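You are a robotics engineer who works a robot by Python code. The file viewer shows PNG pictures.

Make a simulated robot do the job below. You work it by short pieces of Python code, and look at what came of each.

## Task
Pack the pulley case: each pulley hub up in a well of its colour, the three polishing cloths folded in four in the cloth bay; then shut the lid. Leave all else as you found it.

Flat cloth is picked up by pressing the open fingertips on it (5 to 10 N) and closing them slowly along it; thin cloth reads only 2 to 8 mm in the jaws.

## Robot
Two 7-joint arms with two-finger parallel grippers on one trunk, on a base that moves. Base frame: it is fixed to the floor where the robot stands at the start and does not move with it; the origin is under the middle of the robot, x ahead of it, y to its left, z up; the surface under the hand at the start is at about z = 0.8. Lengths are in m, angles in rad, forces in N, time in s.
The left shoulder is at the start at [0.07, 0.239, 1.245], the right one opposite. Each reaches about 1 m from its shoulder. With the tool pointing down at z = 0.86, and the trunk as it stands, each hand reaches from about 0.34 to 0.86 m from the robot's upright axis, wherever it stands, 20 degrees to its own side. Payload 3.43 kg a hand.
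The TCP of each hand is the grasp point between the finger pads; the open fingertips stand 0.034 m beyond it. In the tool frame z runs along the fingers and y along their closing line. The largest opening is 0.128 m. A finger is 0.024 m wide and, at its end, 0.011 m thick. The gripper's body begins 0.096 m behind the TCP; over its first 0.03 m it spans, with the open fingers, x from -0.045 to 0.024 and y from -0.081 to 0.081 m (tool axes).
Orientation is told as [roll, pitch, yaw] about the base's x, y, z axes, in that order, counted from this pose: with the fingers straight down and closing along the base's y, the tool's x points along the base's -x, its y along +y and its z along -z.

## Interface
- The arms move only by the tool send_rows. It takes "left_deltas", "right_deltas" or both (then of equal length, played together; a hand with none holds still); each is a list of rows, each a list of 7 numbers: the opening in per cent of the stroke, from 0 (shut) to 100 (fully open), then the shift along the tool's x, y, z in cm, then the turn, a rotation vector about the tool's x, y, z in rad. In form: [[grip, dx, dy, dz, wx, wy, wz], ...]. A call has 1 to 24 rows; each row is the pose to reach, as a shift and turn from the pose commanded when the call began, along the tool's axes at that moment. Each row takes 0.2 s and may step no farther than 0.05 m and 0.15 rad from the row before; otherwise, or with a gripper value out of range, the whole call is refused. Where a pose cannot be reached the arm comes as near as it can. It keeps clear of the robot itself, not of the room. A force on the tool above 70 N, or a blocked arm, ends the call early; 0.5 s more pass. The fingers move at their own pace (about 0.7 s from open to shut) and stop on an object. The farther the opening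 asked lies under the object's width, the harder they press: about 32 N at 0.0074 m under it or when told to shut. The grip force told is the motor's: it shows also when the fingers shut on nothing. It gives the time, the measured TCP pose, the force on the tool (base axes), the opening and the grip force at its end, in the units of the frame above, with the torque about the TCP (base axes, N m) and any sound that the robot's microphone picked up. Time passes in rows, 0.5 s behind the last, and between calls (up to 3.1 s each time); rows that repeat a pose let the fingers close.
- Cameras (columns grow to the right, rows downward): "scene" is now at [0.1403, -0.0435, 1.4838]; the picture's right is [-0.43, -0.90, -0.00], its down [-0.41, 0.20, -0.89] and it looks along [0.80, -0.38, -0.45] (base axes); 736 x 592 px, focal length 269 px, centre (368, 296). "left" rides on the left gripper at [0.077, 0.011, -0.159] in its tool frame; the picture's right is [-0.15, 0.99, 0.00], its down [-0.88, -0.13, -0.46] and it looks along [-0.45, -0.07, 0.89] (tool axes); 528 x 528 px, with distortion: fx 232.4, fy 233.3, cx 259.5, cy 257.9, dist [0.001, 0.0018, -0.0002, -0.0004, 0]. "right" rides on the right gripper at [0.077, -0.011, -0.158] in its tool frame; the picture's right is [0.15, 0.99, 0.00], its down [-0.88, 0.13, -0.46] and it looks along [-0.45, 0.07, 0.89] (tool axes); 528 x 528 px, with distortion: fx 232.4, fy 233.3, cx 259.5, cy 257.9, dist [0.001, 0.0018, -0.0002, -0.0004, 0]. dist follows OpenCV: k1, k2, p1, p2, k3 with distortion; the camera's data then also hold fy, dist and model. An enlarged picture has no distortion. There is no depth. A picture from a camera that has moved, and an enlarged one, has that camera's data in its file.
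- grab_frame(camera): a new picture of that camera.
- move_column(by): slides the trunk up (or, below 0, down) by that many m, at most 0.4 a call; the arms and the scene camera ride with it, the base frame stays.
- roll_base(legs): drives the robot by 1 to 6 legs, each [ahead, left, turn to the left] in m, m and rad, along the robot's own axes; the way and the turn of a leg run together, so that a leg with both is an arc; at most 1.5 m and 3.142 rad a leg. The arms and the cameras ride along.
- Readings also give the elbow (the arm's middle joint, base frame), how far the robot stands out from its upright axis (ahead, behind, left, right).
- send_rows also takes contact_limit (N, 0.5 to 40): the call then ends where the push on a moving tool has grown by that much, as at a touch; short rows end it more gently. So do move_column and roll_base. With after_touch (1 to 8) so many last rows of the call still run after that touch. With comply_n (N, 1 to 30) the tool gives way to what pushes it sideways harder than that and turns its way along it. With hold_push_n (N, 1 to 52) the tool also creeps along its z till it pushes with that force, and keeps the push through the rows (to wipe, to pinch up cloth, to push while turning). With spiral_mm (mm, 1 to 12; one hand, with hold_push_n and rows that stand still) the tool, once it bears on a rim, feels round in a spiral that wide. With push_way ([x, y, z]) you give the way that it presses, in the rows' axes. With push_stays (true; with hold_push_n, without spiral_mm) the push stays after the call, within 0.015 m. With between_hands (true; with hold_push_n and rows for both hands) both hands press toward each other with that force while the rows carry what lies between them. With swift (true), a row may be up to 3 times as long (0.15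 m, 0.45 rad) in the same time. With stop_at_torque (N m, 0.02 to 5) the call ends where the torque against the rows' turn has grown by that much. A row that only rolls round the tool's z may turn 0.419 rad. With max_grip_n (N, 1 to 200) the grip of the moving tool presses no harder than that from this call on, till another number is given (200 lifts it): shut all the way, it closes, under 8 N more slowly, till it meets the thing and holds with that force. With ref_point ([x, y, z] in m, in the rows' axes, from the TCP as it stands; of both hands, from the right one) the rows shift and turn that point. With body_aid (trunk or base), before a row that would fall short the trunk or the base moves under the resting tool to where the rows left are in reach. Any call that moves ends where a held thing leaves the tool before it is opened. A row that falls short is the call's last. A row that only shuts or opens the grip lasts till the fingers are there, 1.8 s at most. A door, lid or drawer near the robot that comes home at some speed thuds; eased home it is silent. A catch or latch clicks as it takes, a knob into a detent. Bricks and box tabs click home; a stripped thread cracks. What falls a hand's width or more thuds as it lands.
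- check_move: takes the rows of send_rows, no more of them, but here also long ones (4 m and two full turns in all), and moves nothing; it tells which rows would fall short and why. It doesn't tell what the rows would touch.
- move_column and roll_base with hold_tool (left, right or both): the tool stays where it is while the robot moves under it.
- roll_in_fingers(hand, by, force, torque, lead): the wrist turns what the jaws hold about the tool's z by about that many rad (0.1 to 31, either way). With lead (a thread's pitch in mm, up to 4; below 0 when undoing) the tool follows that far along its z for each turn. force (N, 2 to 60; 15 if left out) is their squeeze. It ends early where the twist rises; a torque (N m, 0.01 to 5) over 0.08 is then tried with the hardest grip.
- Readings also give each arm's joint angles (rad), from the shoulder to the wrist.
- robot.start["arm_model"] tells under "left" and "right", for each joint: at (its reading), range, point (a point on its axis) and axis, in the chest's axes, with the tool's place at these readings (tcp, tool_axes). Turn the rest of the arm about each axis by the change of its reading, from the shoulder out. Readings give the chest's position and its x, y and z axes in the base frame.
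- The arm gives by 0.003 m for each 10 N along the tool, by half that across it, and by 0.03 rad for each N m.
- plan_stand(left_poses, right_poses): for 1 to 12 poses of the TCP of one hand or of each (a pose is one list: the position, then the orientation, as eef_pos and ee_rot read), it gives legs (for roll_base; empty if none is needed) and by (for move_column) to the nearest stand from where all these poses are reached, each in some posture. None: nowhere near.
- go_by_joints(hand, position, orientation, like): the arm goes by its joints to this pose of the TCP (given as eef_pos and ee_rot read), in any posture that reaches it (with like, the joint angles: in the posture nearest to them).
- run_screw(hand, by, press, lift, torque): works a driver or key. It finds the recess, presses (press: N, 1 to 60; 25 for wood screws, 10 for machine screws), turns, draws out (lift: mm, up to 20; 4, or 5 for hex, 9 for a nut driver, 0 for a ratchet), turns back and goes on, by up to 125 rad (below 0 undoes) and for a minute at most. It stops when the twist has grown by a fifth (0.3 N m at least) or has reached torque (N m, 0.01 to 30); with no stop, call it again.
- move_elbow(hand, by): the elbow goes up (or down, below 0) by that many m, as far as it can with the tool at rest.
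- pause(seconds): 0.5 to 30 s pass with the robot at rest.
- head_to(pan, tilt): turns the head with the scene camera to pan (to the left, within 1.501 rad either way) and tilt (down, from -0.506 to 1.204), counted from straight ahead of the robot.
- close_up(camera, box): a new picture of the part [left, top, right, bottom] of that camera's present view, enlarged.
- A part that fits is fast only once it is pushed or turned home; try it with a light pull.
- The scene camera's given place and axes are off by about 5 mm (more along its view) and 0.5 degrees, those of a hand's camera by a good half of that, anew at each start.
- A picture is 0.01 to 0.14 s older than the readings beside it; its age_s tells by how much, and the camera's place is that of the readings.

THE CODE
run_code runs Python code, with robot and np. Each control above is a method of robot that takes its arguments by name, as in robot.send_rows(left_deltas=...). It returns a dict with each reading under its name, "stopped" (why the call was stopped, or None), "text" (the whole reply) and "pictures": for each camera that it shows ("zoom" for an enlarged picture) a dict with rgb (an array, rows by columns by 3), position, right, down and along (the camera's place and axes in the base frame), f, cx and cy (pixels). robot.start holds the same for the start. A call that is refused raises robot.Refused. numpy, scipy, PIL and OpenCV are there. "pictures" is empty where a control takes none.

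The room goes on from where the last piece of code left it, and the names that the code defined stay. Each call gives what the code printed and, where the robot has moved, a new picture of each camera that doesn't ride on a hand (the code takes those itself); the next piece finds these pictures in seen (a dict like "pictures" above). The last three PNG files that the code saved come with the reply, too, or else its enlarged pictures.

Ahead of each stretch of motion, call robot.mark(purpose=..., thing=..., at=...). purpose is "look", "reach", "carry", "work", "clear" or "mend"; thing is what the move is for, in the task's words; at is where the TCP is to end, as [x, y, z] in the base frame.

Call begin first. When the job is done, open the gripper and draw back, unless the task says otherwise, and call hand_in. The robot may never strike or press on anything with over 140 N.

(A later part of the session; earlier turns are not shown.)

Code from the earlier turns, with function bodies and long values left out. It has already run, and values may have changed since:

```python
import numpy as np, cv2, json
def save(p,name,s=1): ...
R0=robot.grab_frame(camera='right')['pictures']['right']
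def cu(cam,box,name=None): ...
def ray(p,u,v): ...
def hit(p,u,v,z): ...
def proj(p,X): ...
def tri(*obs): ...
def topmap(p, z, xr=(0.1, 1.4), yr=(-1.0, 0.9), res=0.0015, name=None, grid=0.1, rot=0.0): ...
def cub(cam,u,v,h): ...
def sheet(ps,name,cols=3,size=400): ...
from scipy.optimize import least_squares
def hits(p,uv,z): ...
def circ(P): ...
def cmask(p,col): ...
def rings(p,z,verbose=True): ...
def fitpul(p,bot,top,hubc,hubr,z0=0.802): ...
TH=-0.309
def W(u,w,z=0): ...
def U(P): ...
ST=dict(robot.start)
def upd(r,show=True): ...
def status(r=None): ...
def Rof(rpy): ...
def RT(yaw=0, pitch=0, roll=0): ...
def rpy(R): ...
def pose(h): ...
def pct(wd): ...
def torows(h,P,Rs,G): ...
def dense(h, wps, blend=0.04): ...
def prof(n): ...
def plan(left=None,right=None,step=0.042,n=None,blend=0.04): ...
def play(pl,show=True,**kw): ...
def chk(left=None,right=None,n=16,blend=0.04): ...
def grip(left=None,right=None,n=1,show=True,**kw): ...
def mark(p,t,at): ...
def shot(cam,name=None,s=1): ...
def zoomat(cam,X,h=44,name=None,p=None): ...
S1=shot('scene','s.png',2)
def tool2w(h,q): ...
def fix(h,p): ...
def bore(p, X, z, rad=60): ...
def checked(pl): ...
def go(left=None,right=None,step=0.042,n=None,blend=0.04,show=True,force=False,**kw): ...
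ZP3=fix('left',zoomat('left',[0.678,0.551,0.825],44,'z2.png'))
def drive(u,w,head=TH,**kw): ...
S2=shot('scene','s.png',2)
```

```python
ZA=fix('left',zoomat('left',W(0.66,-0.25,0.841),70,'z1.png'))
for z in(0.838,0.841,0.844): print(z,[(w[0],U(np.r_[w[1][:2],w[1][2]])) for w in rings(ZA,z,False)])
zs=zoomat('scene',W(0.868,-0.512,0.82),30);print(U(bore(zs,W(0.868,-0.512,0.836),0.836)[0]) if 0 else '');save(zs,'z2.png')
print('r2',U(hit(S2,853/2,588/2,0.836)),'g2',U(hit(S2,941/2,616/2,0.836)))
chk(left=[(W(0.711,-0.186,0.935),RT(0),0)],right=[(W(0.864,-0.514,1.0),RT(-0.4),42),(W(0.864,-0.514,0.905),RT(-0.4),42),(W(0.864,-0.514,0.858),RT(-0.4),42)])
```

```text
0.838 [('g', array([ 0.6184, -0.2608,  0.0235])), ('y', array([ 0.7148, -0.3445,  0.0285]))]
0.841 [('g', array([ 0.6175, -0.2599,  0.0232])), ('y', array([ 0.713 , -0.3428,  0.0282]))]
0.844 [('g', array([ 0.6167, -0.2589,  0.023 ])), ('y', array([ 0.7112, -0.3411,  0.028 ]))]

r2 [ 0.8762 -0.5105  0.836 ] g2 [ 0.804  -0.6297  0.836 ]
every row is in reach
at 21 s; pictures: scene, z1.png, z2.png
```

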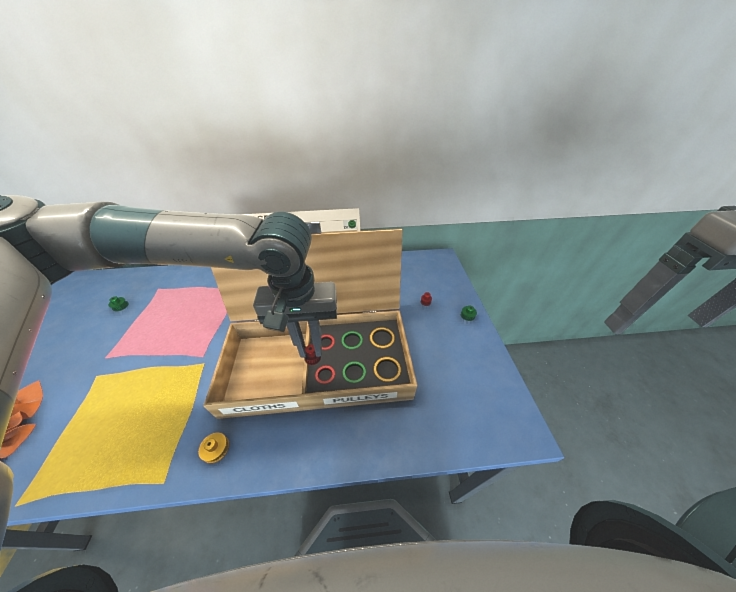

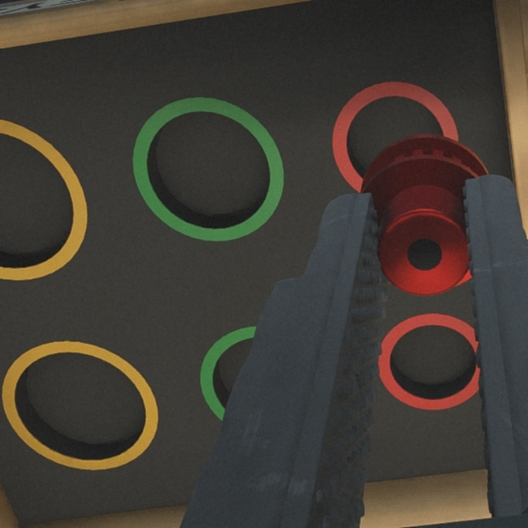

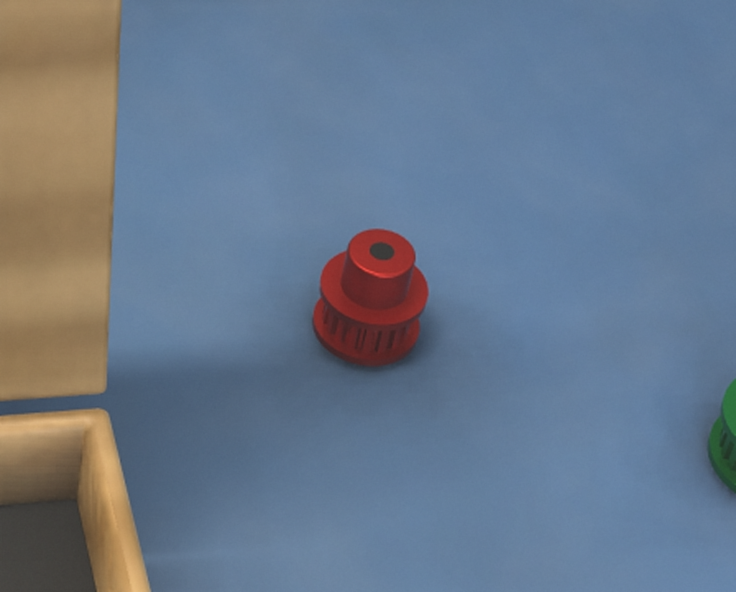

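```python
mark('carry','red pulley',W(0.712,-0.189,0.883))
go(left=[(W(0.712,-0.189,0.97),RT(0),0),(W(0.712,-0.189,0.918),RT(0),0)],right=[(W(0.866,-0.515,1.0),RT(-0.4),42),(W(0.866,-0.515,0.905),RT(-0.4),42)],blend=0.06)
ZB=fix('left',zoomat('left',W(0.68,-0.21,0.841),80,'z1.png'))
ZC=fix('left',zoomat('left',W(0.712,-0.189,0.841),44,'z2.png'))
for z in(0.838,0.841,0.844): print(z,[(w[0],U(np.r_[w[1][:2],w[1][2]])) for w in rings(ZB,z,False)])
ZP=fix('right',zoomat('right',W(0.866,-0.515,0.825),44,'z3.png'))
b=bore(ZP,W(0.866,-0.515,0.836),0.836);print(U(b[0]),b)
```

```text
l uwz [ 0.7117 -0.1888  0.9181] rpy [0.002 0.    0.   ] F [ 0.5 -0.3  0.2] w 0.0209 gf 24.3
r uwz [ 0.8654 -0.5145  0.9062] rpy [ 0.003  0.002 -0.396] F [-0.1 -0.5  0.1] w 0.0536 gf 0.0
0.838 []
0.841 []
0.844 []
[ 0.8696 -0.5082  0.836 ] (array([ 0.6739, -0.7486,  0.836 ]), array([336.0062, 315.6371]), np.int32(1371))
at 25 s; pictures: scene, z1.png, z2.png, z3.png
```

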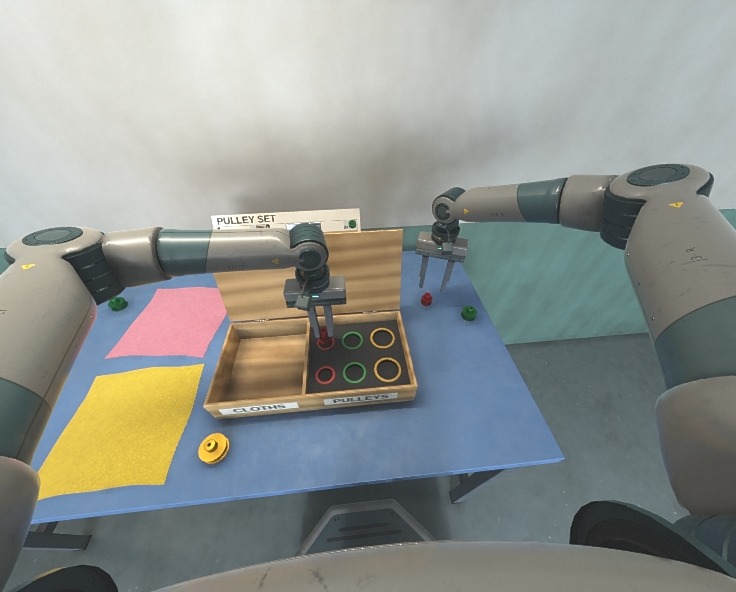

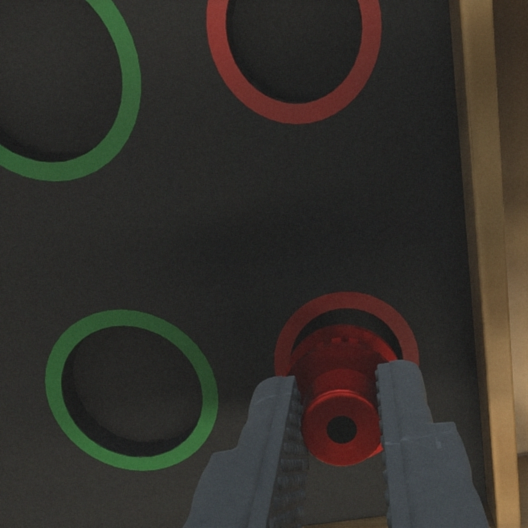

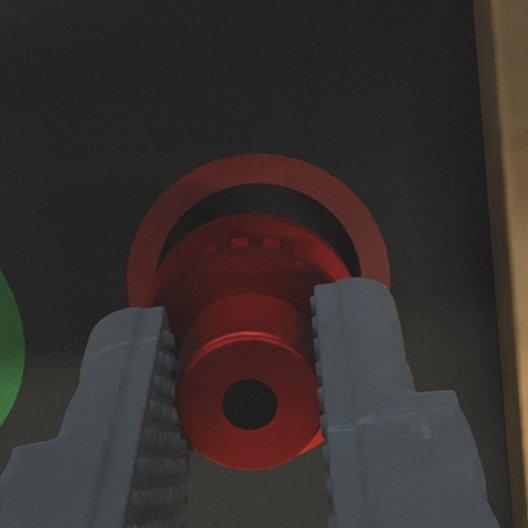

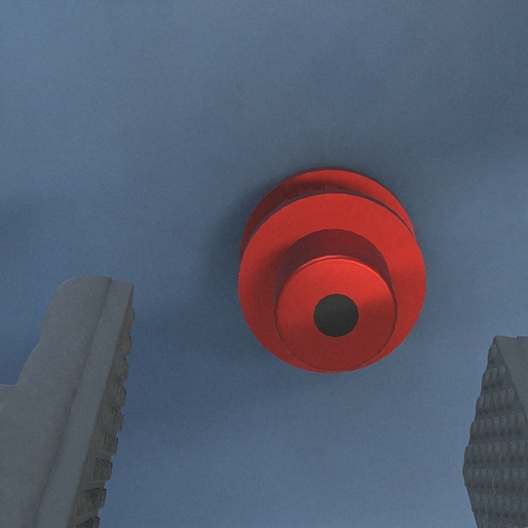

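```python
from scipy.ndimage import map_coordinates, gaussian_filter
def chroma(p,col):
    a=p['rgb'].astype(float)
    c={'r':a[...,0]-a[...,1],'g':a[...,1]-a[...,0],'y':(a[...,0]+a[...,1])/2-a[...,2]}[col]
    return gaussian_filter(c,0.8)
RO={'r':0.0235,'g':0.0285,'y':0.0335}
def edgefit(p,col,c,z,R,sign=-1,win=0.0028,ang=None,fixR=False,thr=2.0):
    C=chroma(p,col);c=np.array(c[:2],float);r0=R
    for it in range(3):
        pts=[]
        for t in (np.linspace(0,2*np.pi,180,endpoint=False) if ang is None else np.linspace(*ang,120)):
            rr=np.linspace(r0-win,r0+win,57);X=np.c_[c[0]+rr*np.cos(t),c[1]+rr*np.sin(t),np.full(57,z)]
            uv=proj(p,X)-.5
            if uv.min()<1 or uv[:,0].max()>C.shape[1]-2 or uv[:,1].max()>C.shape[0]-2: continue
            v=map_coordinates(C,[uv[:,1],uv[:,0]],order=1);g=sign*np.gradient(gaussian_filter(v,1.5));k=g.argmax()
            if g[k]>thr and 2<k<54: pts.append(X[k])
        pts=np.array(pts)
        f=least_squares(lambda q:np.hypot(pts[:,0]-q[0],pts[:,1]-q[1])-(R if fixR else q[2]),[c[0],c[1],r0],loss='cauchy',f_scale=0.00015,x_scale=.001)
        c=f.x[:2];r0=R if fixR else f.x[2]
    return np.r_[c,z],r0,int((abs(f.fun)<0.0003).sum())
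for z in(0.838,0.840,0.842,0.844):
    o=[]
    for p_,col,c in((ZA,'g',(0.6175,-0.26)),(ZA,'r',(0.712,-0.189)),(ZB,'g',(0.6175,-0.26)),(ZB,'r',(0.6175,-0.189)),(ZB,'g',(0.712,-0.26)),(ZC,'r',(0.712,-0.189))):
        X,r_,n=edgefit(p_,col,W(*c),z,RO[col]);o.append((U(X)[:2].round(4).tolist(),round(float(r_),4),n))
    print(z,o)
zt=pose('left')[0][2]-0.0222
print('pulley',U(bore(ZC,pose('left')[0]-[0,0,.022],zt)[0]))
```

```text
0.838 [([0.6184, -0.2608], 0.0286, 180), ([0.7152, -0.1888], 0.0238, 125), ([0.6178, -0.2602], 0.0285, 75), ([0.618, -0.188], 0.0237, 103), ([0.7142, -0.2605], 0.0286, 171), ([0.7143, -0.1883], 0.0237, 97)]
0.84 [([0.6179, -0.2602], 0.0284, 180), ([0.714, -0.1887], 0.0237, 125), ([0.6179, -0.2595], 0.0283, 75), ([0.6181, -0.1879], 0.0235, 103), ([0.7135, -0.2598], 0.0283, 172), ([0.7136, -0.1882], 0.0235, 97)]
0.842 [([0.6173, -0.2596], 0.0282, 180), ([0.7128, -0.1885], 0.0235, 126), ([0.618, -0.2588], 0.0281, 75), ([0.6182, -0.1878], 0.0233, 103), ([0.7128, -0.2591], 0.0281, 172), ([0.7129, -0.188], 0.0233, 97)]
0.844 [([0.6167, -0.2589], 0.028, 180), ([0.7116, -0.1883], 0.0234, 125), ([0.6182, -0.2581], 0.0278, 75), ([0.6183, -0.1877], 0.0231, 103), ([0.7121, -0.2584], 0.0279, 174), ([0.7122, -0.1879], 0.0231, 97)]
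pulley [ 0.7118 -0.1891  0.8959]
at 25 s; pictures: none, as the robot has not moved
```

```python
ZF=0.841
p0=pose('left')[0];d=W(0.7132-0.7118,-0.1881+0.1891,0)
t=p0+d
mark('carry','red pulley',[t[0],t[1],0.883])
r=go(left=[([t[0],t[1],0.910],RT(0),0),([t[0],t[1],0.879],RT(0),0)],step=0.01,blend=0.003,contact_limit=5)
ZC=fix('left',zoomat('left',W(0.712,-0.189,0.841),44,'z2.png'))
```

```text
STOPPED: stopped in row 7 (left hand): the force on the tool changed by as much as was asked; the commanded pose now lies on the row's line, as far along as the tool got
l uwz [ 0.7138 -0.1881  0.8883] rpy [0.002 0.    0.   ] F [-0.3  0.   0.4] w 0.0209 gf 24.0
r uwz [ 0.8659 -0.5142  0.9058] rpy [ 0.003  0.002 -0.398] F [0.  0.2 0.6] w 0.0536 gf 0.1
at 27 s; pictures: scene, z2.png
```

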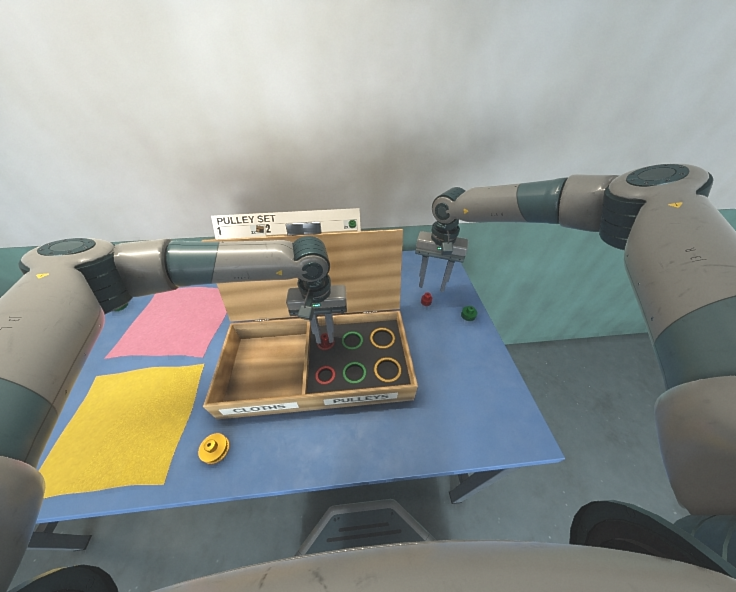

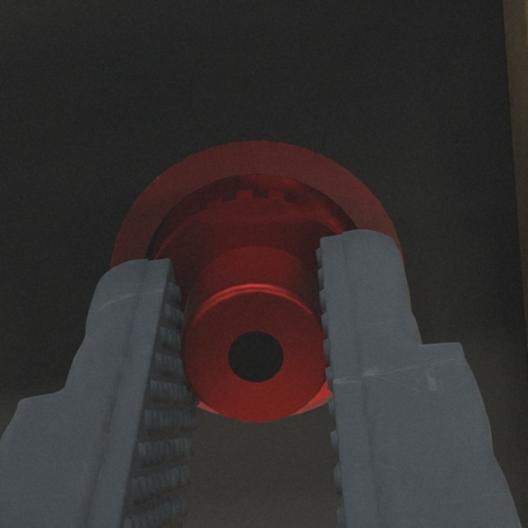

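```python
mark('clear','red pulley',W(0.62,0.08,1.02))
grip(left=27,show=False)
P2=W(0.8696,-0.5082,0.858)
p0=pose('left')[0]
mark('reach','red pulley',P2)
go(left=[(p0+[0,0,0.09],None,27),(W(0.62,0.06,1.02),RT(0.2),42)],right=[(P2+[0,0,0.025],RT(-0.4),36),(P2,None,31)],blend=0.04)
grip(right=0,max_grip_n=25)
ZP=fix('right',zoomat('right',P2-[0,0,0.03],44,'z3.png'))
b=bore(ZP,P2-[0,0,0.022],0.836);print(U(b[0]),b)
zoomat('scene',W(0.712,-0.189,0.841),40,'z1.png');
```

```text
l uwz [0.6188 0.0588 1.0207] rpy [ 0.004 -0.005  0.201] F [ 0.5 -0.1  0.3] w 0.0543 gf 0.1
r uwz [ 0.869  -0.5075  0.8582] rpy [ 0.003  0.002 -0.396] F [-0.2 -0.2  0.8] w 0.0403 gf 0.1
  > left_mean force: [0.36, -0.17, 0.2]
  > right_mean force: [-0.32, -0.51, 0.44]
l uwz [0.6188 0.0586 1.0206] rpy [ 0.004 -0.005  0.199] F [0.3 0.1 0.2] w 0.0543 gf 0.0
r uwz [ 0.8693 -0.5075  0.8584] rpy [ 0.002  0.003 -0.396] F [-0.4 -0.5  0.4] w 0.0209 gf 25.4
[ 0.8699 -0.5072  0.836 ] (array([ 0.6745, -0.7477,  0.836 ]), array([306.2795, 309.0474]), np.int32(2068))
at 32 s; pictures: scene, z3.png, z1.png
```

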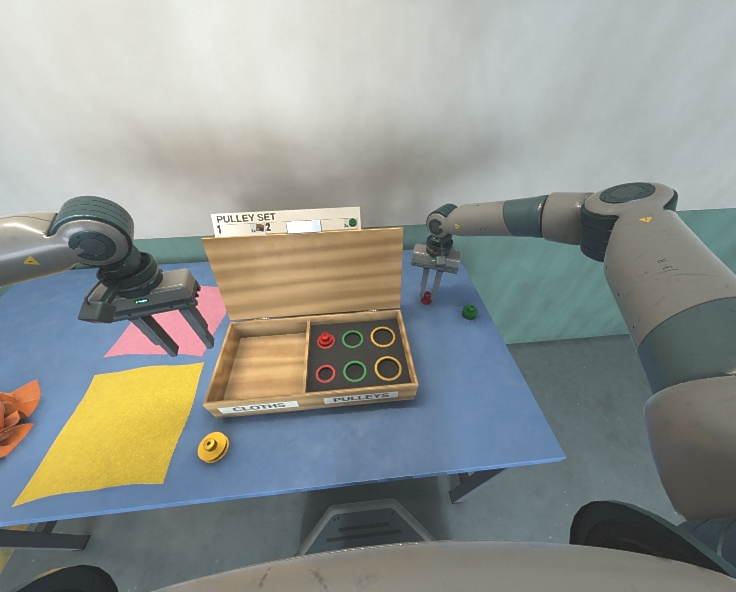

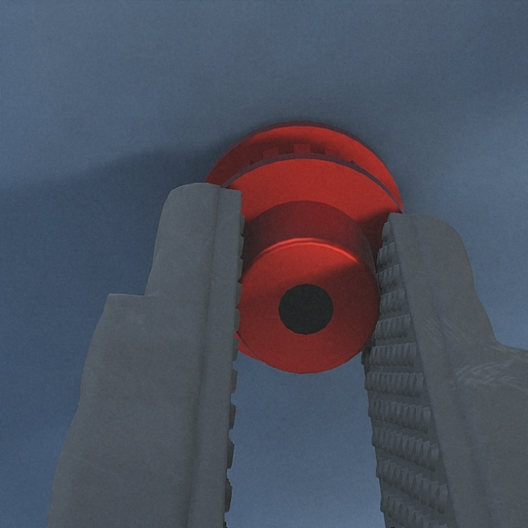

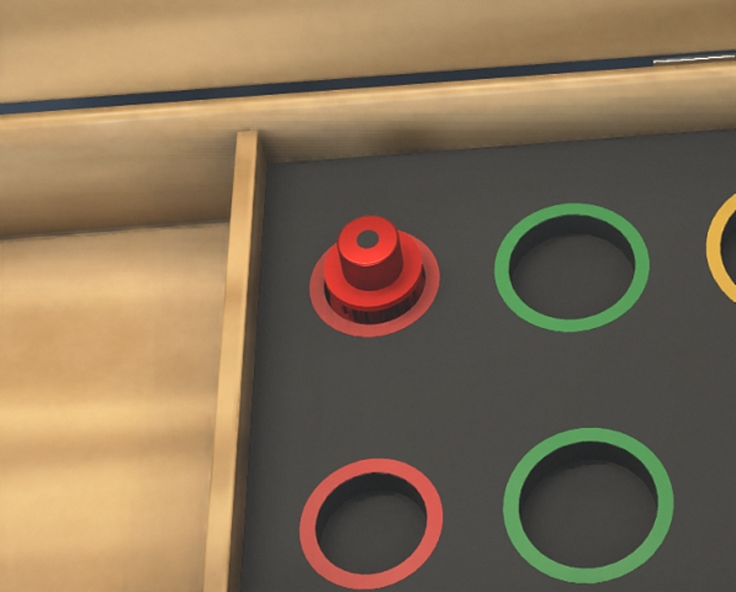

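```python
HOLD={'right':pose('right')[0][2]-0.836,'left':0.0222}
def aim(h,col,uw,name='z2.png'):
    Z=fix(h,zoomat(h,W(*uw,ZF),50,name))
    p,R=pose(h)
    X,r_,n=edgefit(Z,col,W(*uw),ZF,RO[col],win=0.0035)
    X2,r2,n2=edgefit(Z,col,X,ZF,RO[col]-0.0003,fixR=True,win=0.002)
    b=bore(Z,p-[0,0,HOLD[h]],p[2]-HOLD[h])[0]
    d=X-b;d[2]=0
    print('well',U(X),round(r_,4),n,U(X2),'pulley',U(b),'shift',U(d));return d
def insert(h,d,thing):
    p,R=pose(h);t=p+d;zs=0.829+0.036+HOLD[h]
    mark('carry',thing,[t[0],t[1],zs])
    return go(**{h:[([t[0],t[1],zs+0.022],R,0),([t[0],t[1],zs-0.005],R,0)]},step=0.01,blend=0.003,contact_limit=5)
mark('carry','red pulley',W(0.618,-0.188,0.887))
go(right=[(W(0.85,-0.515,0.97),RT(-0.35),0),(W(0.64,-0.49,0.985),RT(-0.2),0),(W(0.618,-0.188,0.985),RT(0),0),(W(0.618,-0.188,0.918),RT(0),0)],blend=0.07)
d=aim('right','r',(0.618,-0.188))
```

```text
l uwz [0.6188 0.0592 1.0205] rpy [ 0.002 -0.005  0.199] F [ 0.3 -0.1  0. ] w 0.0543 gf 0.1
r uwz [ 0.6186 -0.1874  0.9162] rpy [-0.002  0.    -0.005] F [-0.1 -0.2 -0.9] w 0.0209 gf 24.8
well [ 0.6174 -0.1876  0.841 ] 0.0234 103 [ 0.6171 -0.1876  0.841 ] pulley [ 0.6192 -0.187   0.8938] shift [-0.0018 -0.0006  0.    ]
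at 37 s; pictures: scene, z2.png
```

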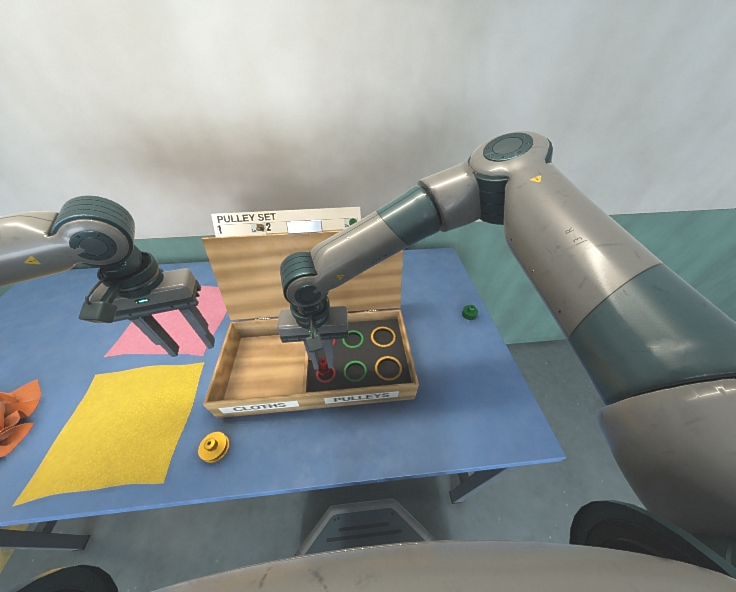

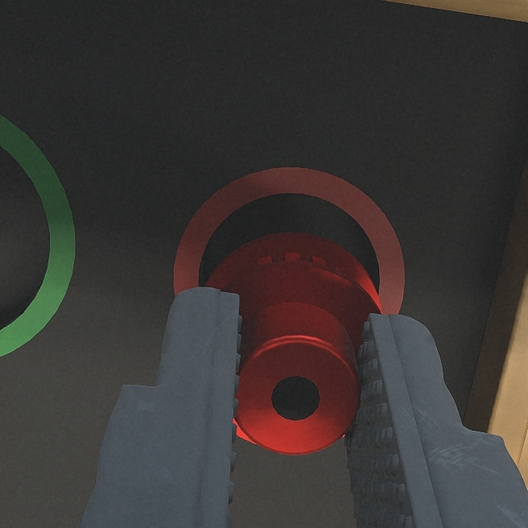

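```python
def seated(h):
    zb=pose(h)[0][2]-HOLD[h]-0.036;print('bottom z',round(zb,4));return zb<0.8325
insert('right',d,'red pulley')
if seated('right'):
    mark('clear','red pulley',pose('right')[0]+[0,0,0.08])
    grip(right=27,show=False)
    p0=pose('right')[0];G2=W(0.799,-0.628,0.905)
    mark('reach','green pulley',G2-[0,0,0.047])
    go(right=[(p0+[0,0,0.085],None,27),(W(0.66,-0.52,0.975),RT(-0.25),42),(G2+[0,0,0.06],RT(-0.45),42),(G2,None,42)],blend=0.05)
    ZP=fix('right',zoomat('right',G2-[0,0,0.08],44,'z3.png'))
    b=bore(ZP,G2-[0,0,0.069],0.836);print(U(b[0]),b)
```

```text
STOPPED: stopped in row 6 (right hand): the force on the tool changed by as much as was asked; the commanded pose now lies on the row's line, as far along as the tool got
l uwz [0.619  0.0593 1.0201] rpy [ 0.002 -0.003  0.199] F [ 0.1 -0.1  0.3] w 0.0543 gf 0.1
r uwz [ 0.6171 -0.1883  0.8882] rpy [-0.002  0.    -0.005] F [ 0.4 -0.1  0.7] w 0.0209 gf 25.5
bottom z 0.8298
l uwz [0.6187 0.0582 1.0208] rpy [ 0.004 -0.005  0.199] F [0.2 0.1 0. ] w 0.0543 gf 0.0
r uwz [ 0.7996 -0.6281  0.9052] rpy [-0.002 -0.003 -0.447] F [ 0.  -0.3  0.4] w 0.054 gf 0.0
[ 0.8006 -0.6261  0.836 ] (array([ 0.5722, -0.8399,  0.836 ]), array([304.3907, 310.8293]), np.int32(1473))
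at 45 s; pictures: scene, z3.png
```

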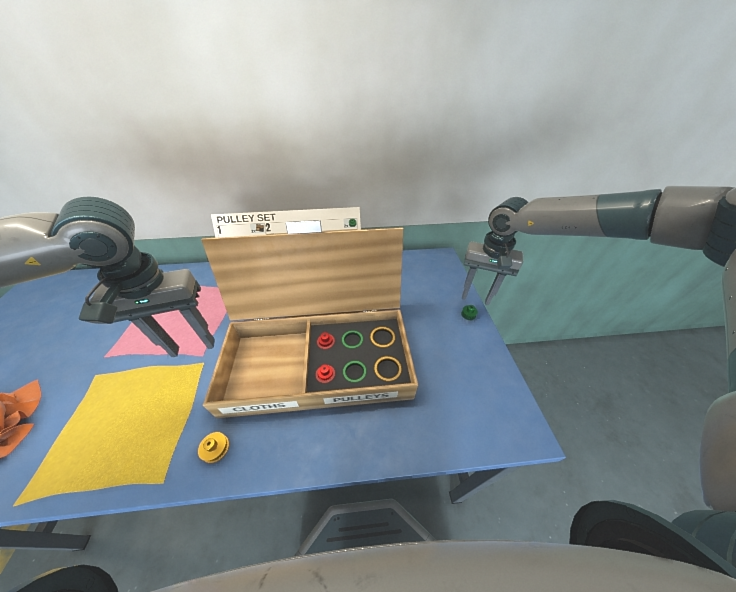

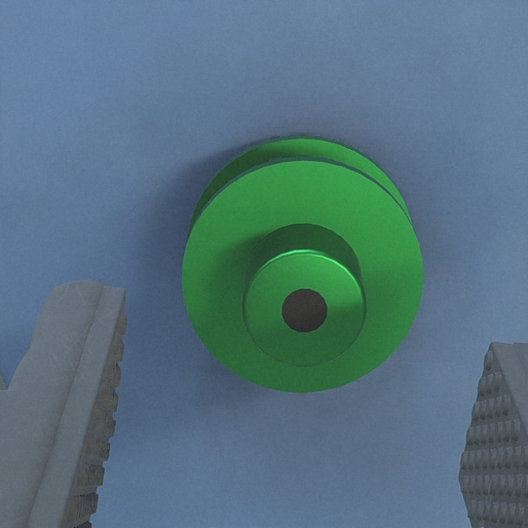

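```python
def pick(h,X,thing):
    P=np.array([X[0],X[1],0.858]);R=pose(h)[1]
    mark('reach',thing,P)
    go(**{h:[(P+[0,0,0.025],R,36),(P,None,31)]},step=0.02,show=False)
    grip(**{h:0},max_grip_n=25)
    HOLD[h]=pose(h)[0][2]-0.836
    assert 0.019<ST[h+'_width']<0.023
pick('right',b[0],'green pulley')
mark('carry','green pulley',W(0.7125,-0.259,0.887))
go(right=[(W(0.79,-0.62,0.975),RT(-0.4),0),(W(0.68,-0.46,0.98),RT(-0.2),0),(W(0.7125,-0.259,0.98),RT(0),0),(W(0.7125,-0.259,0.918),RT(0),0)],blend=0.06)
d=aim('right','g',(0.7125,-0.259))
```

```text
> left_mean force: [0.15, -0.02, -0.15]
  > right_mean force: [-0.31, -0.84, 1.18]
l uwz [0.6185 0.0581 1.0209] rpy [ 0.004 -0.005  0.199] F [ 0.1  0.  -0.2] w 0.0543 gf 0.1
r uwz [ 0.801  -0.6252  0.8585] rpy [-0.004  0.    -0.447] F [-0.7 -1.4  3. ] w 0.0209 gf 24.9
l uwz [0.6188 0.0592 1.0204] rpy [ 0.002 -0.005  0.199] F [ 0.5 -0.1  0.1] w 0.0543 gf 0.1
r uwz [ 0.7125 -0.2588  0.9182] rpy [ 0.003 -0.002 -0.005] F [ 0.2 -0.2 -0.9] w 0.0209 gf 24.7
well [ 0.7138 -0.2589  0.841 ] 0.0282 104 [ 0.7138 -0.2589  0.841 ] pulley [ 0.7124 -0.2583  0.8957] shift [ 0.0014 -0.0006  0.    ]
at 52 s; pictures: scene, z2.png
```

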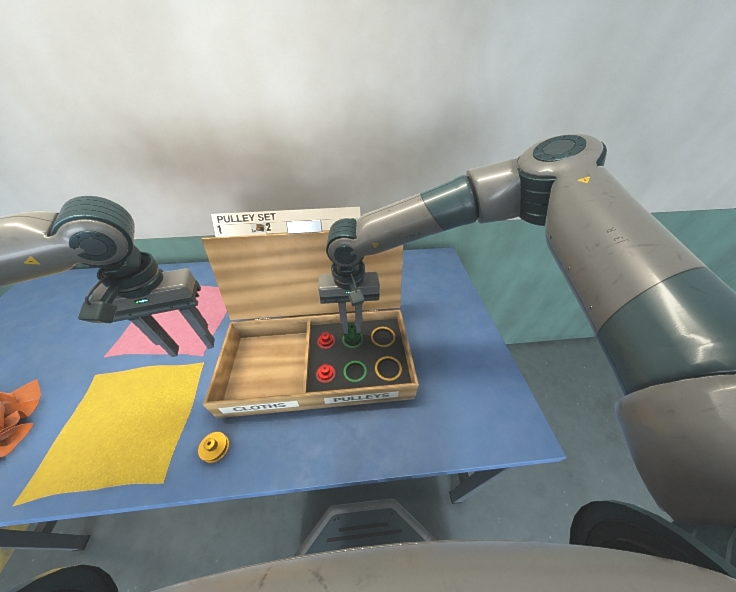

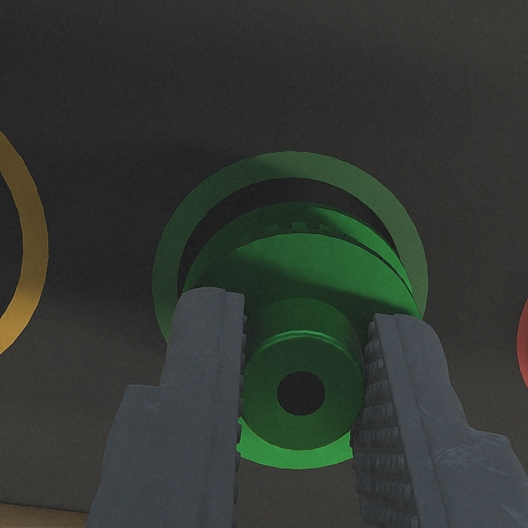

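```python
insert('right',d,'green pulley')
if seated('right'):
    mark('clear','green pulley',W(0.63,-0.33,1.0))
    grip(right=27,show=False)
    p0=pose('right')[0]
    go(right=[(p0+[0,0,0.085],None,27),(W(0.63,-0.33,1.0),RT(0),42)],blend=0.04)
print('leg',U(hit(S1,552/2,808/2,0)),'other table leg',U(hit(S1,412/2,708/2,0)))
print('base corners',[U(hit(S2,u/2,v/2,0.2)) for u,v in((662,1010),(787,997),(597,1108),(865,1085))])
print([hit(R0,u/2,v/2,0.2) for u,v in((655,80),(632,215),(690,315),(790,325),(895,255),(957,110))])
print(robot.plan_stand(left_poses=[list(W(0.689,0.729,0.858))+list(rpy(RT(0.2)))],right_poses=[list(W(0.947,0.485,0.858))+list(rpy(RT(0.0)))])['text'])
```

```text
STOPPED: stopped in row 6 (right hand): the force on the tool changed by as much as was asked; the commanded pose now lies on the row's line, as far along as the tool got
l uwz [0.6188 0.0591 1.0203] rpy [ 0.002 -0.003  0.199] F [ 0.3 -0.2 -0.2] w 0.0543 gf 0.0
r uwz [ 0.7139 -0.2598  0.8884] rpy [ 0.003 -0.002 -0.005] F [-0.1 -0.2  0.8] w 0.0209 gf 24.7
bottom z 0.8299
l uwz [0.6187 0.0592 1.0205] rpy [ 0.002 -0.005  0.201] F [ 0.2 -0.3  0. ] w 0.0543 gf 0.0
r uwz [ 0.6304 -0.3301  0.9995] rpy [-0.002  0.     0.002] F [ 0.4  0.1 -0.1] w 0.0521 gf 0.1
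leg [0.4284 0.8547 0.    ] other table leg [0.4263 1.4834 0.    ]
base corners [array([ 0.4399, -0.1405,  0.2   ]), array([ 0.4366, -0.374 ,  0.2   ]), array([ 0.319 , -0.0315,  0.2   ]), array([ 0.3032, -0.4876,  0.2   ])]
[array([-0.0874, -0.2745,  0.2   ]), array([ 0.1219, -0.2631,  0.2   ]), array([ 0.2854, -0.0876,  0.2   ]), array([0.2726, 0.1413, 0.2   ]), array([0.1102, 0.3053, 0.2   ]), array([-0.1289,  0.2997,  0.2   ])]
legs: [[0.225, 0.525, 0.0], [0.0, 0.0, 0.262]]
by: -0.1
at 57 s; pictures: scene
```

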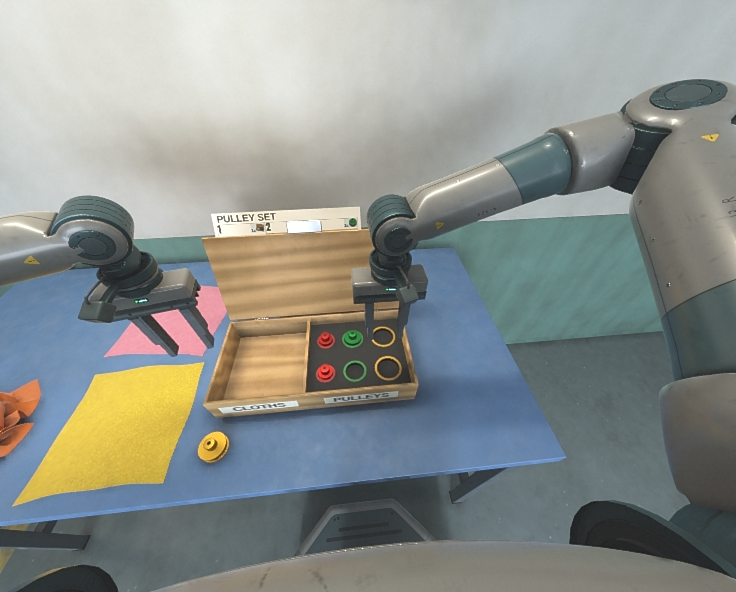

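```python
mark('reach','green and yellow pulleys',W(0.947,0.485,0.858))
drive(0.22,0.42)
S3=shot('scene','s.png',2)
zg=zoomat('scene',W(0.947,0.485,0.82),30,'z1.png');zy=zoomat('scene',W(0.689,0.729,0.82),30,'z2.png')
chk(left=[(W(0.685,0.73,0.97),RT(0.3),42),(W(0.685,0.73,0.858),RT(0.3),42)],right=[(W(0.945,0.485,0.97),RT(0),42),(W(0.945,0.485,0.858),RT(0),42)])
```

```text
l uwz [0.6885 0.7336 1.0204] rpy [ 0.    -0.005  0.196] F [0.2 0.  0.1] w 0.0543 gf 0.0
r uwz [0.6987 0.3444 1.0001] rpy [-0.003  0.    -0.003] F [-0.2  0.   0.3] w 0.0521 gf 0.1
base [0.2212 0.4254 0.    ] -0.0010000000000000009 chest [0.2266 0.4242 1.2389]
every row is in reach
at 61 s; pictures: scene, s.png, z1.png, z2.png
```

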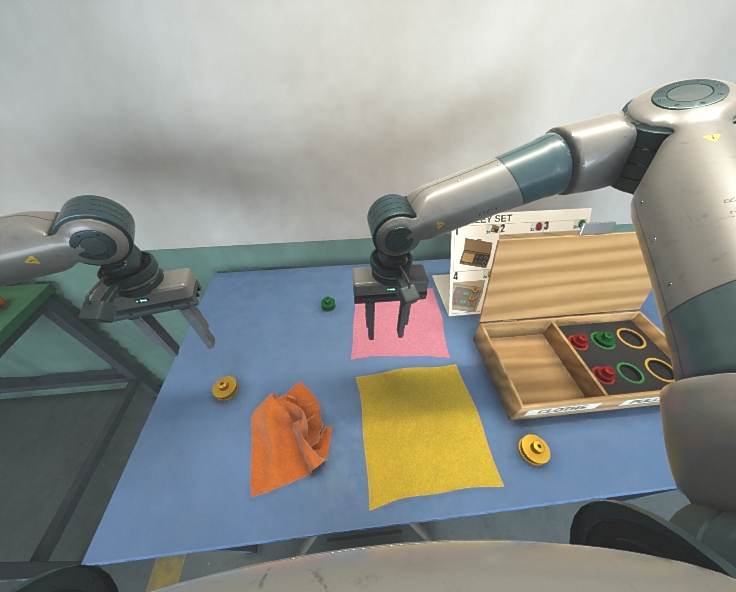

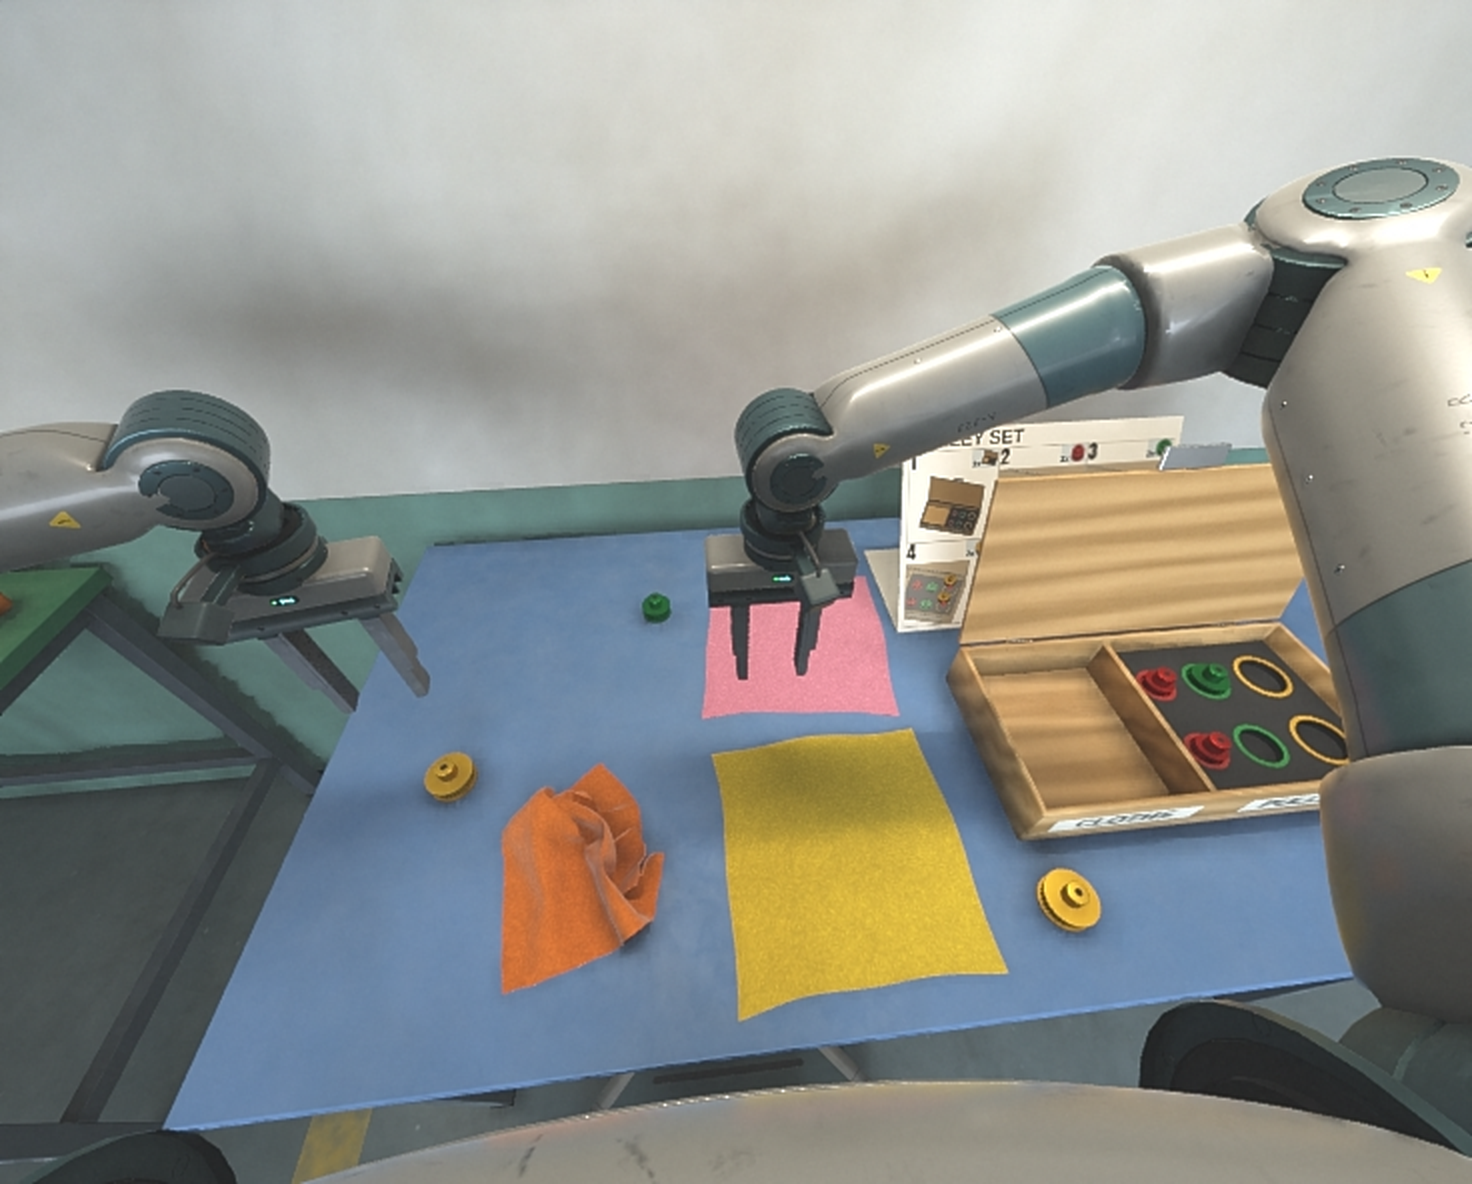

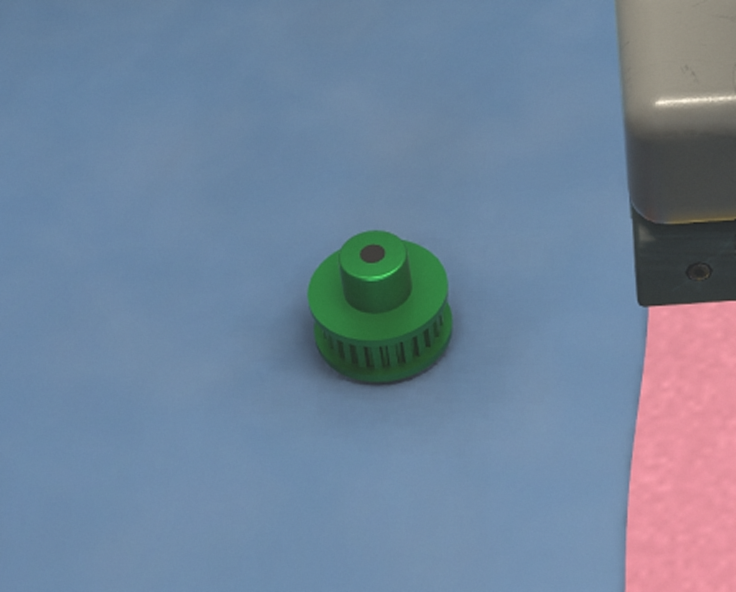

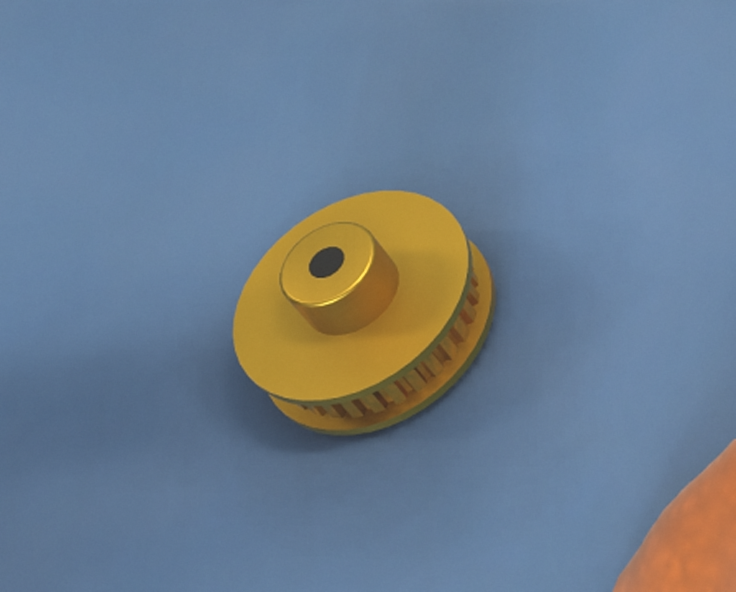

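```python
OS3=zoomat('scene',W(0.56,0.56,0.82),65,'o1.png')
OL3=fix('left',zoomat('left',W(0.56,0.56,0.82),90,'o2.png'))
OR3=fix('right',zoomat('right',W(0.56,0.56,0.82),90,'o3.png'))
R3=fix('right',shot('right'))
G1=hit(zg,372.5,253,0.836)+W(-0.006,0.001);Y2=hit(zy,326.5,262,0.836)+W(-0.005,0.001);print(U(G1),U(Y2))
mark('reach','green and yellow pulleys',[G1[0],G1[1],0.858])
go(left=[(Y2+[0,0,0.13],RT(0.25),42),(Y2+[0,0,0.069],RT(0.3),42)],right=[(G1+[0,0,0.14],RT(0),42),(G1+[0,0,0.069],RT(0),42)],blend=0.05)
ZP=fix('right',zoomat('right',G1,44));bg=bore(ZP,G1,0.836);print(U(bg[0]),bg)
ZQ=fix('left',zoomat('left',Y2,44));by=bore(ZQ,Y2,0.836);print(U(by[0]),by)
```

```text
[0.9447 0.4834 0.836 ] [0.6874 0.7351 0.836 ]
l uwz [0.6877 0.7337 0.9049] rpy [0.002 0.    0.297] F [0.  0.1 0.1] w 0.0543 gf 0.0
r uwz [0.9453 0.4822 0.9045] rpy [-0.002  0.002 -0.002] F [ 0.2 -0.2  1. ] w 0.0521 gf 0.0
[0.9444 0.4863 0.836 ] (array([1.0476, 0.1761, 0.836 ]), array([311.697, 285.363]), np.int32(1467))
[0.6859 0.7348 0.836 ] (array([0.8768, 0.4914, 0.836 ]), array([254.6922, 270.4329]), np.int32(1431))
at 63 s; pictures: scene, o1.png, o2.png, o3.png
```

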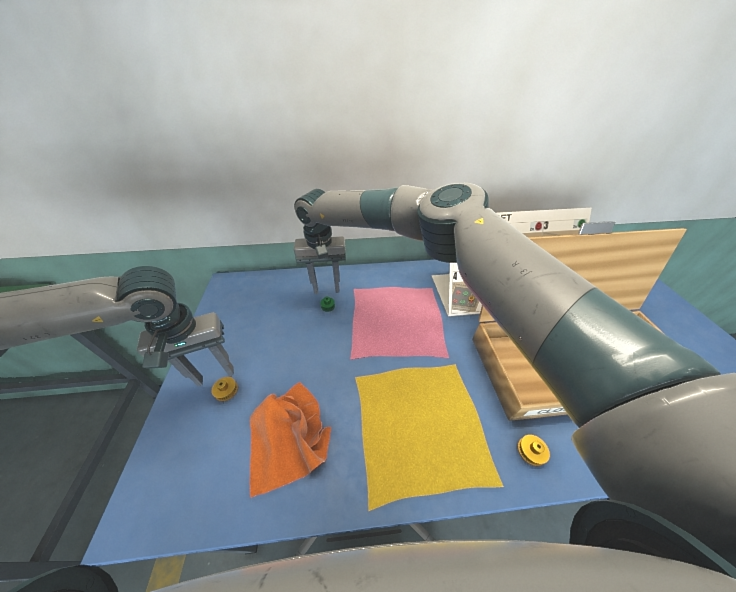

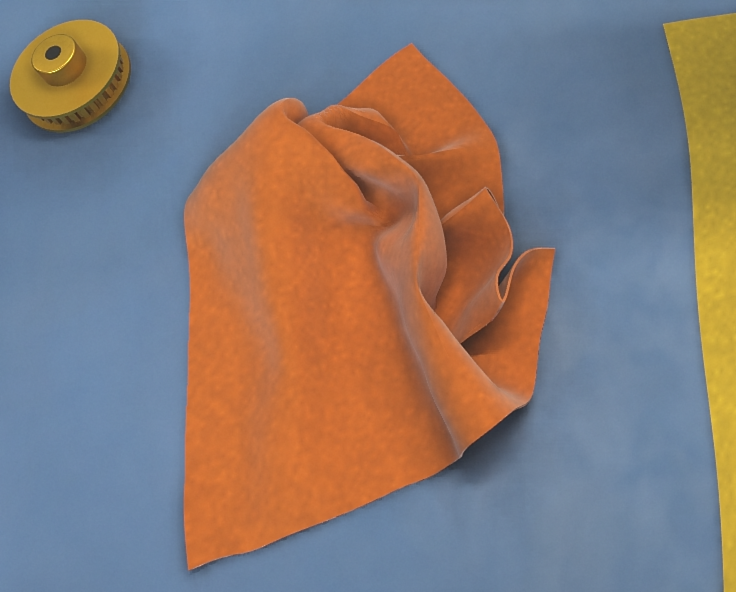

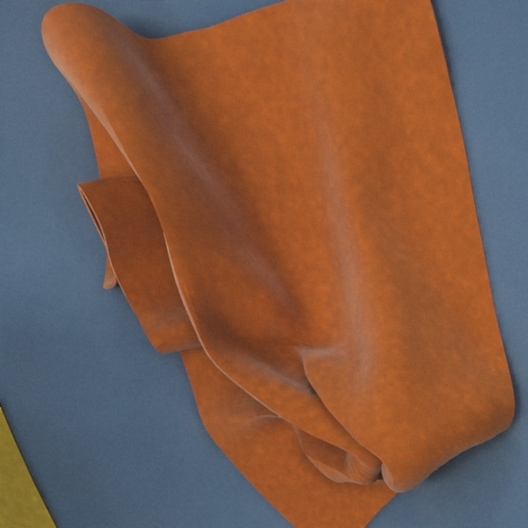

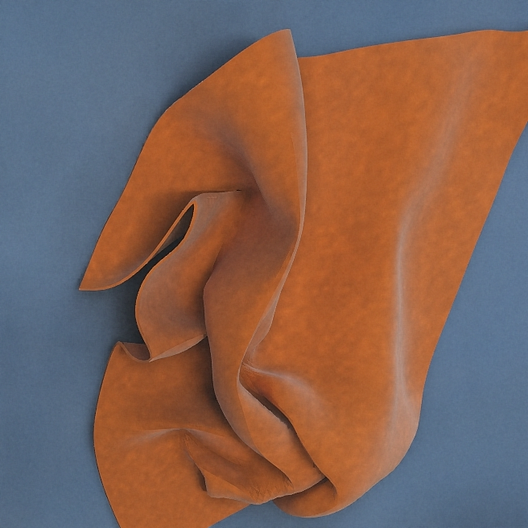

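```python
PG=np.r_[bg[0][:2],0.858];PY=np.r_[by[0][:2],0.858]
go(left=[(PY+[0,0,0.025],RT(0.3),36),(PY,None,31)],right=[(PG+[0,0,0.025],RT(0),36),(PG,None,31)],step=0.02,show=False)
grip(left=0,right=0,max_grip_n=25)
for h in('left','right'):
    HOLD[h]=pose(h)[0][2]-0.836;assert 0.019<ST[h+'_width']<0.023
mark('carry','green and yellow pulleys',W(0.618,-0.259,0.887))
go(left=[(PY+[0,0,0.12],RT(0.3),0),(W(0.66,0.60,1.0),RT(0),0)],right=[(PG+[0,0,0.12],RT(0),0),(W(0.64,0.215,0.99),RT(0),0)],blend=0.07)
drive(0.2,-0.05)
go(right=[(W(0.618,-0.259,0.918),RT(0),0)],step=0.025)
d=aim('right','g',(0.618,-0.259))
```

```text
> left_mean force: [0.34, -0.04, 0.45]
  > right_mean force: [0.03, -0.7, 0.64]
l uwz [0.6862 0.735  0.858 ] rpy [-0.002  0.004  0.304] F [0.8 0.  0.7] w 0.0213 gf 25.0
r uwz [0.9443 0.4866 0.8581] rpy [ 0.002 -0.004  0.005] F [-0.2 -0.8  1.6] w 0.0209 gf 25.1
l uwz [0.6586 0.5999 0.9996] rpy [ 0.005 -0.005 -0.003] F [ 0.1  0.1 -1.2] w 0.0213 gf 24.9
r uwz [0.6395 0.2161 0.9907] rpy [ 0.002  0.005 -0.002] F [-0.2 -0.1 -1.1] w 0.0209 gf 25.4
l uwz [0.6325 0.1264 1.    ] rpy [ 0.005 -0.005  0.002] F [ 0.   0.2 -1.2] w 0.0213 gf 25.0
r uwz [ 0.6152 -0.2573  0.9905] rpy [0.002 0.005 0.004] F [ 0.1 -0.2 -0.7] w 0.0209 gf 25.7
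base [ 0.1982 -0.0568  0.    ] 0.007000000000000006 chest [ 0.2016 -0.0561  1.2389]
l uwz [0.6325 0.1273 1.    ] rpy [ 0.005 -0.005  0.002] F [ 0.   0.1 -1.2] w 0.0213 gf 24.9
r uwz [ 0.6178 -0.2585  0.918 ] rpy [ 0.    -0.002  0.004] F [ 0.1 -0.3 -0.7] w 0.0209 gf 24.9
well [ 0.6177 -0.2595  0.841 ] 0.0282 107 [ 0.6177 -0.2595  0.841 ] pulley [ 0.6171 -0.2581  0.8959] shift [ 0.0006 -0.0014  0.    ]
at 76 s; pictures: scene, z2.png
```

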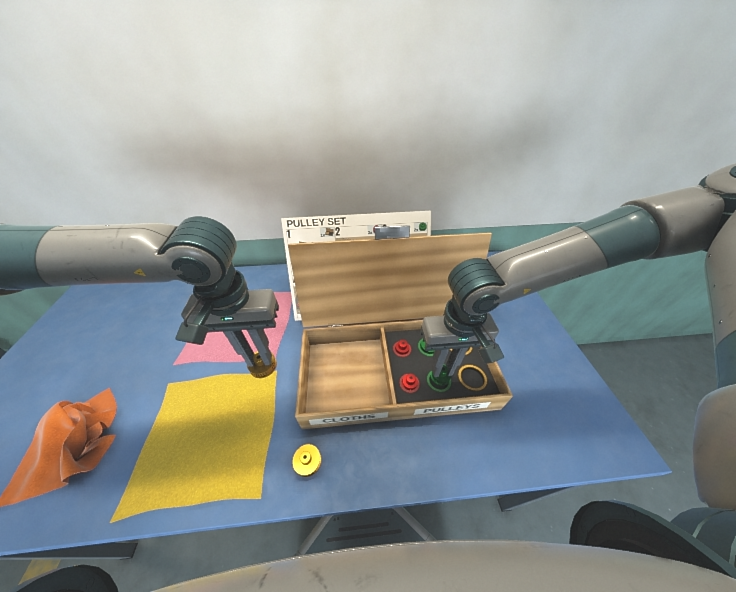

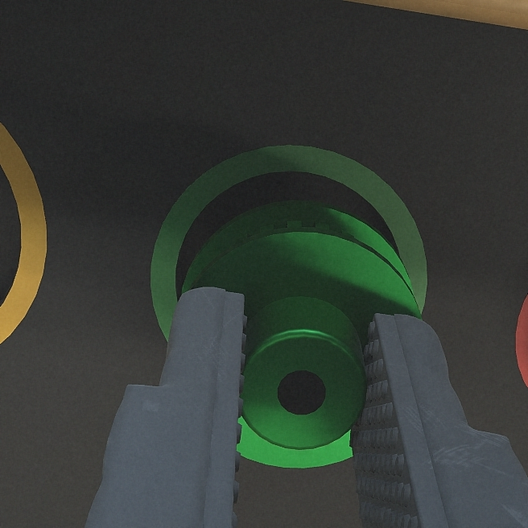

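```python
insert('right',d,'green pulley')
if seated('right'):
    mark('clear','green pulley',W(0.57,-0.58,1.0))
    grip(right=27,show=False)
    p0=pose('right')[0]
    mark('carry','yellow pulley',W(0.713,-0.341,0.887))
    go(right=[(p0+[0,0,0.10],None,27),(W(0.57,-0.60,1.0),RT(-0.4),35)],left=[(W(0.70,-0.20,1.0),RT(0),0)],blend=0.04)
    go(left=[(W(0.713,-0.341,0.98),RT(0),0),(W(0.713,-0.341,0.918),RT(0),0)],blend=0.04)
    d=aim('left','y',(0.713,-0.341))
```

```text
STOPPED: stopped in row 6 (right hand): the force on the tool changed by as much as was asked; the commanded pose now lies on the row's line, as far along as the tool got
l uwz [0.6328 0.1273 0.9997] rpy [ 0.005 -0.003  0.002] F [ 0.1  0.  -0.8] w 0.0213 gf 25.7
r uwz [ 0.6189 -0.2595  0.888 ] rpy [ 0.    -0.002  0.004] F [ 0.3 -0.6  0.6] w 0.0209 gf 24.6
bottom z 0.8299
l uwz [ 0.7001 -0.2012  0.9995] rpy [0.003 0.002 0.002] F [ 0.2  0.3 -1.4] w 0.0213 gf 25.3
r uwz [ 0.5682 -0.6013  0.9995] rpy [ 0.     0.004 -0.401] F [ 0.3 -0.1  0.2] w 0.0441 gf 0.0
l uwz [ 0.7124 -0.3415  0.9184] rpy [-0.002 -0.003  0.002] F [ 0.2  0.  -0.6] w 0.0213 gf 24.8
r uwz [ 0.5679 -0.6012  0.9996] rpy [-0.003  0.004 -0.401] F [0.4 0.  0.3] w 0.0441 gf 0.1
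well [ 0.714  -0.3428  0.841 ] 0.033 107 [ 0.7143 -0.3429  0.841 ] pulley [ 0.7123 -0.3418  0.8964] shift [ 0.0017 -0.001   0.    ]
at 84 s; pictures: scene, z2.png
```

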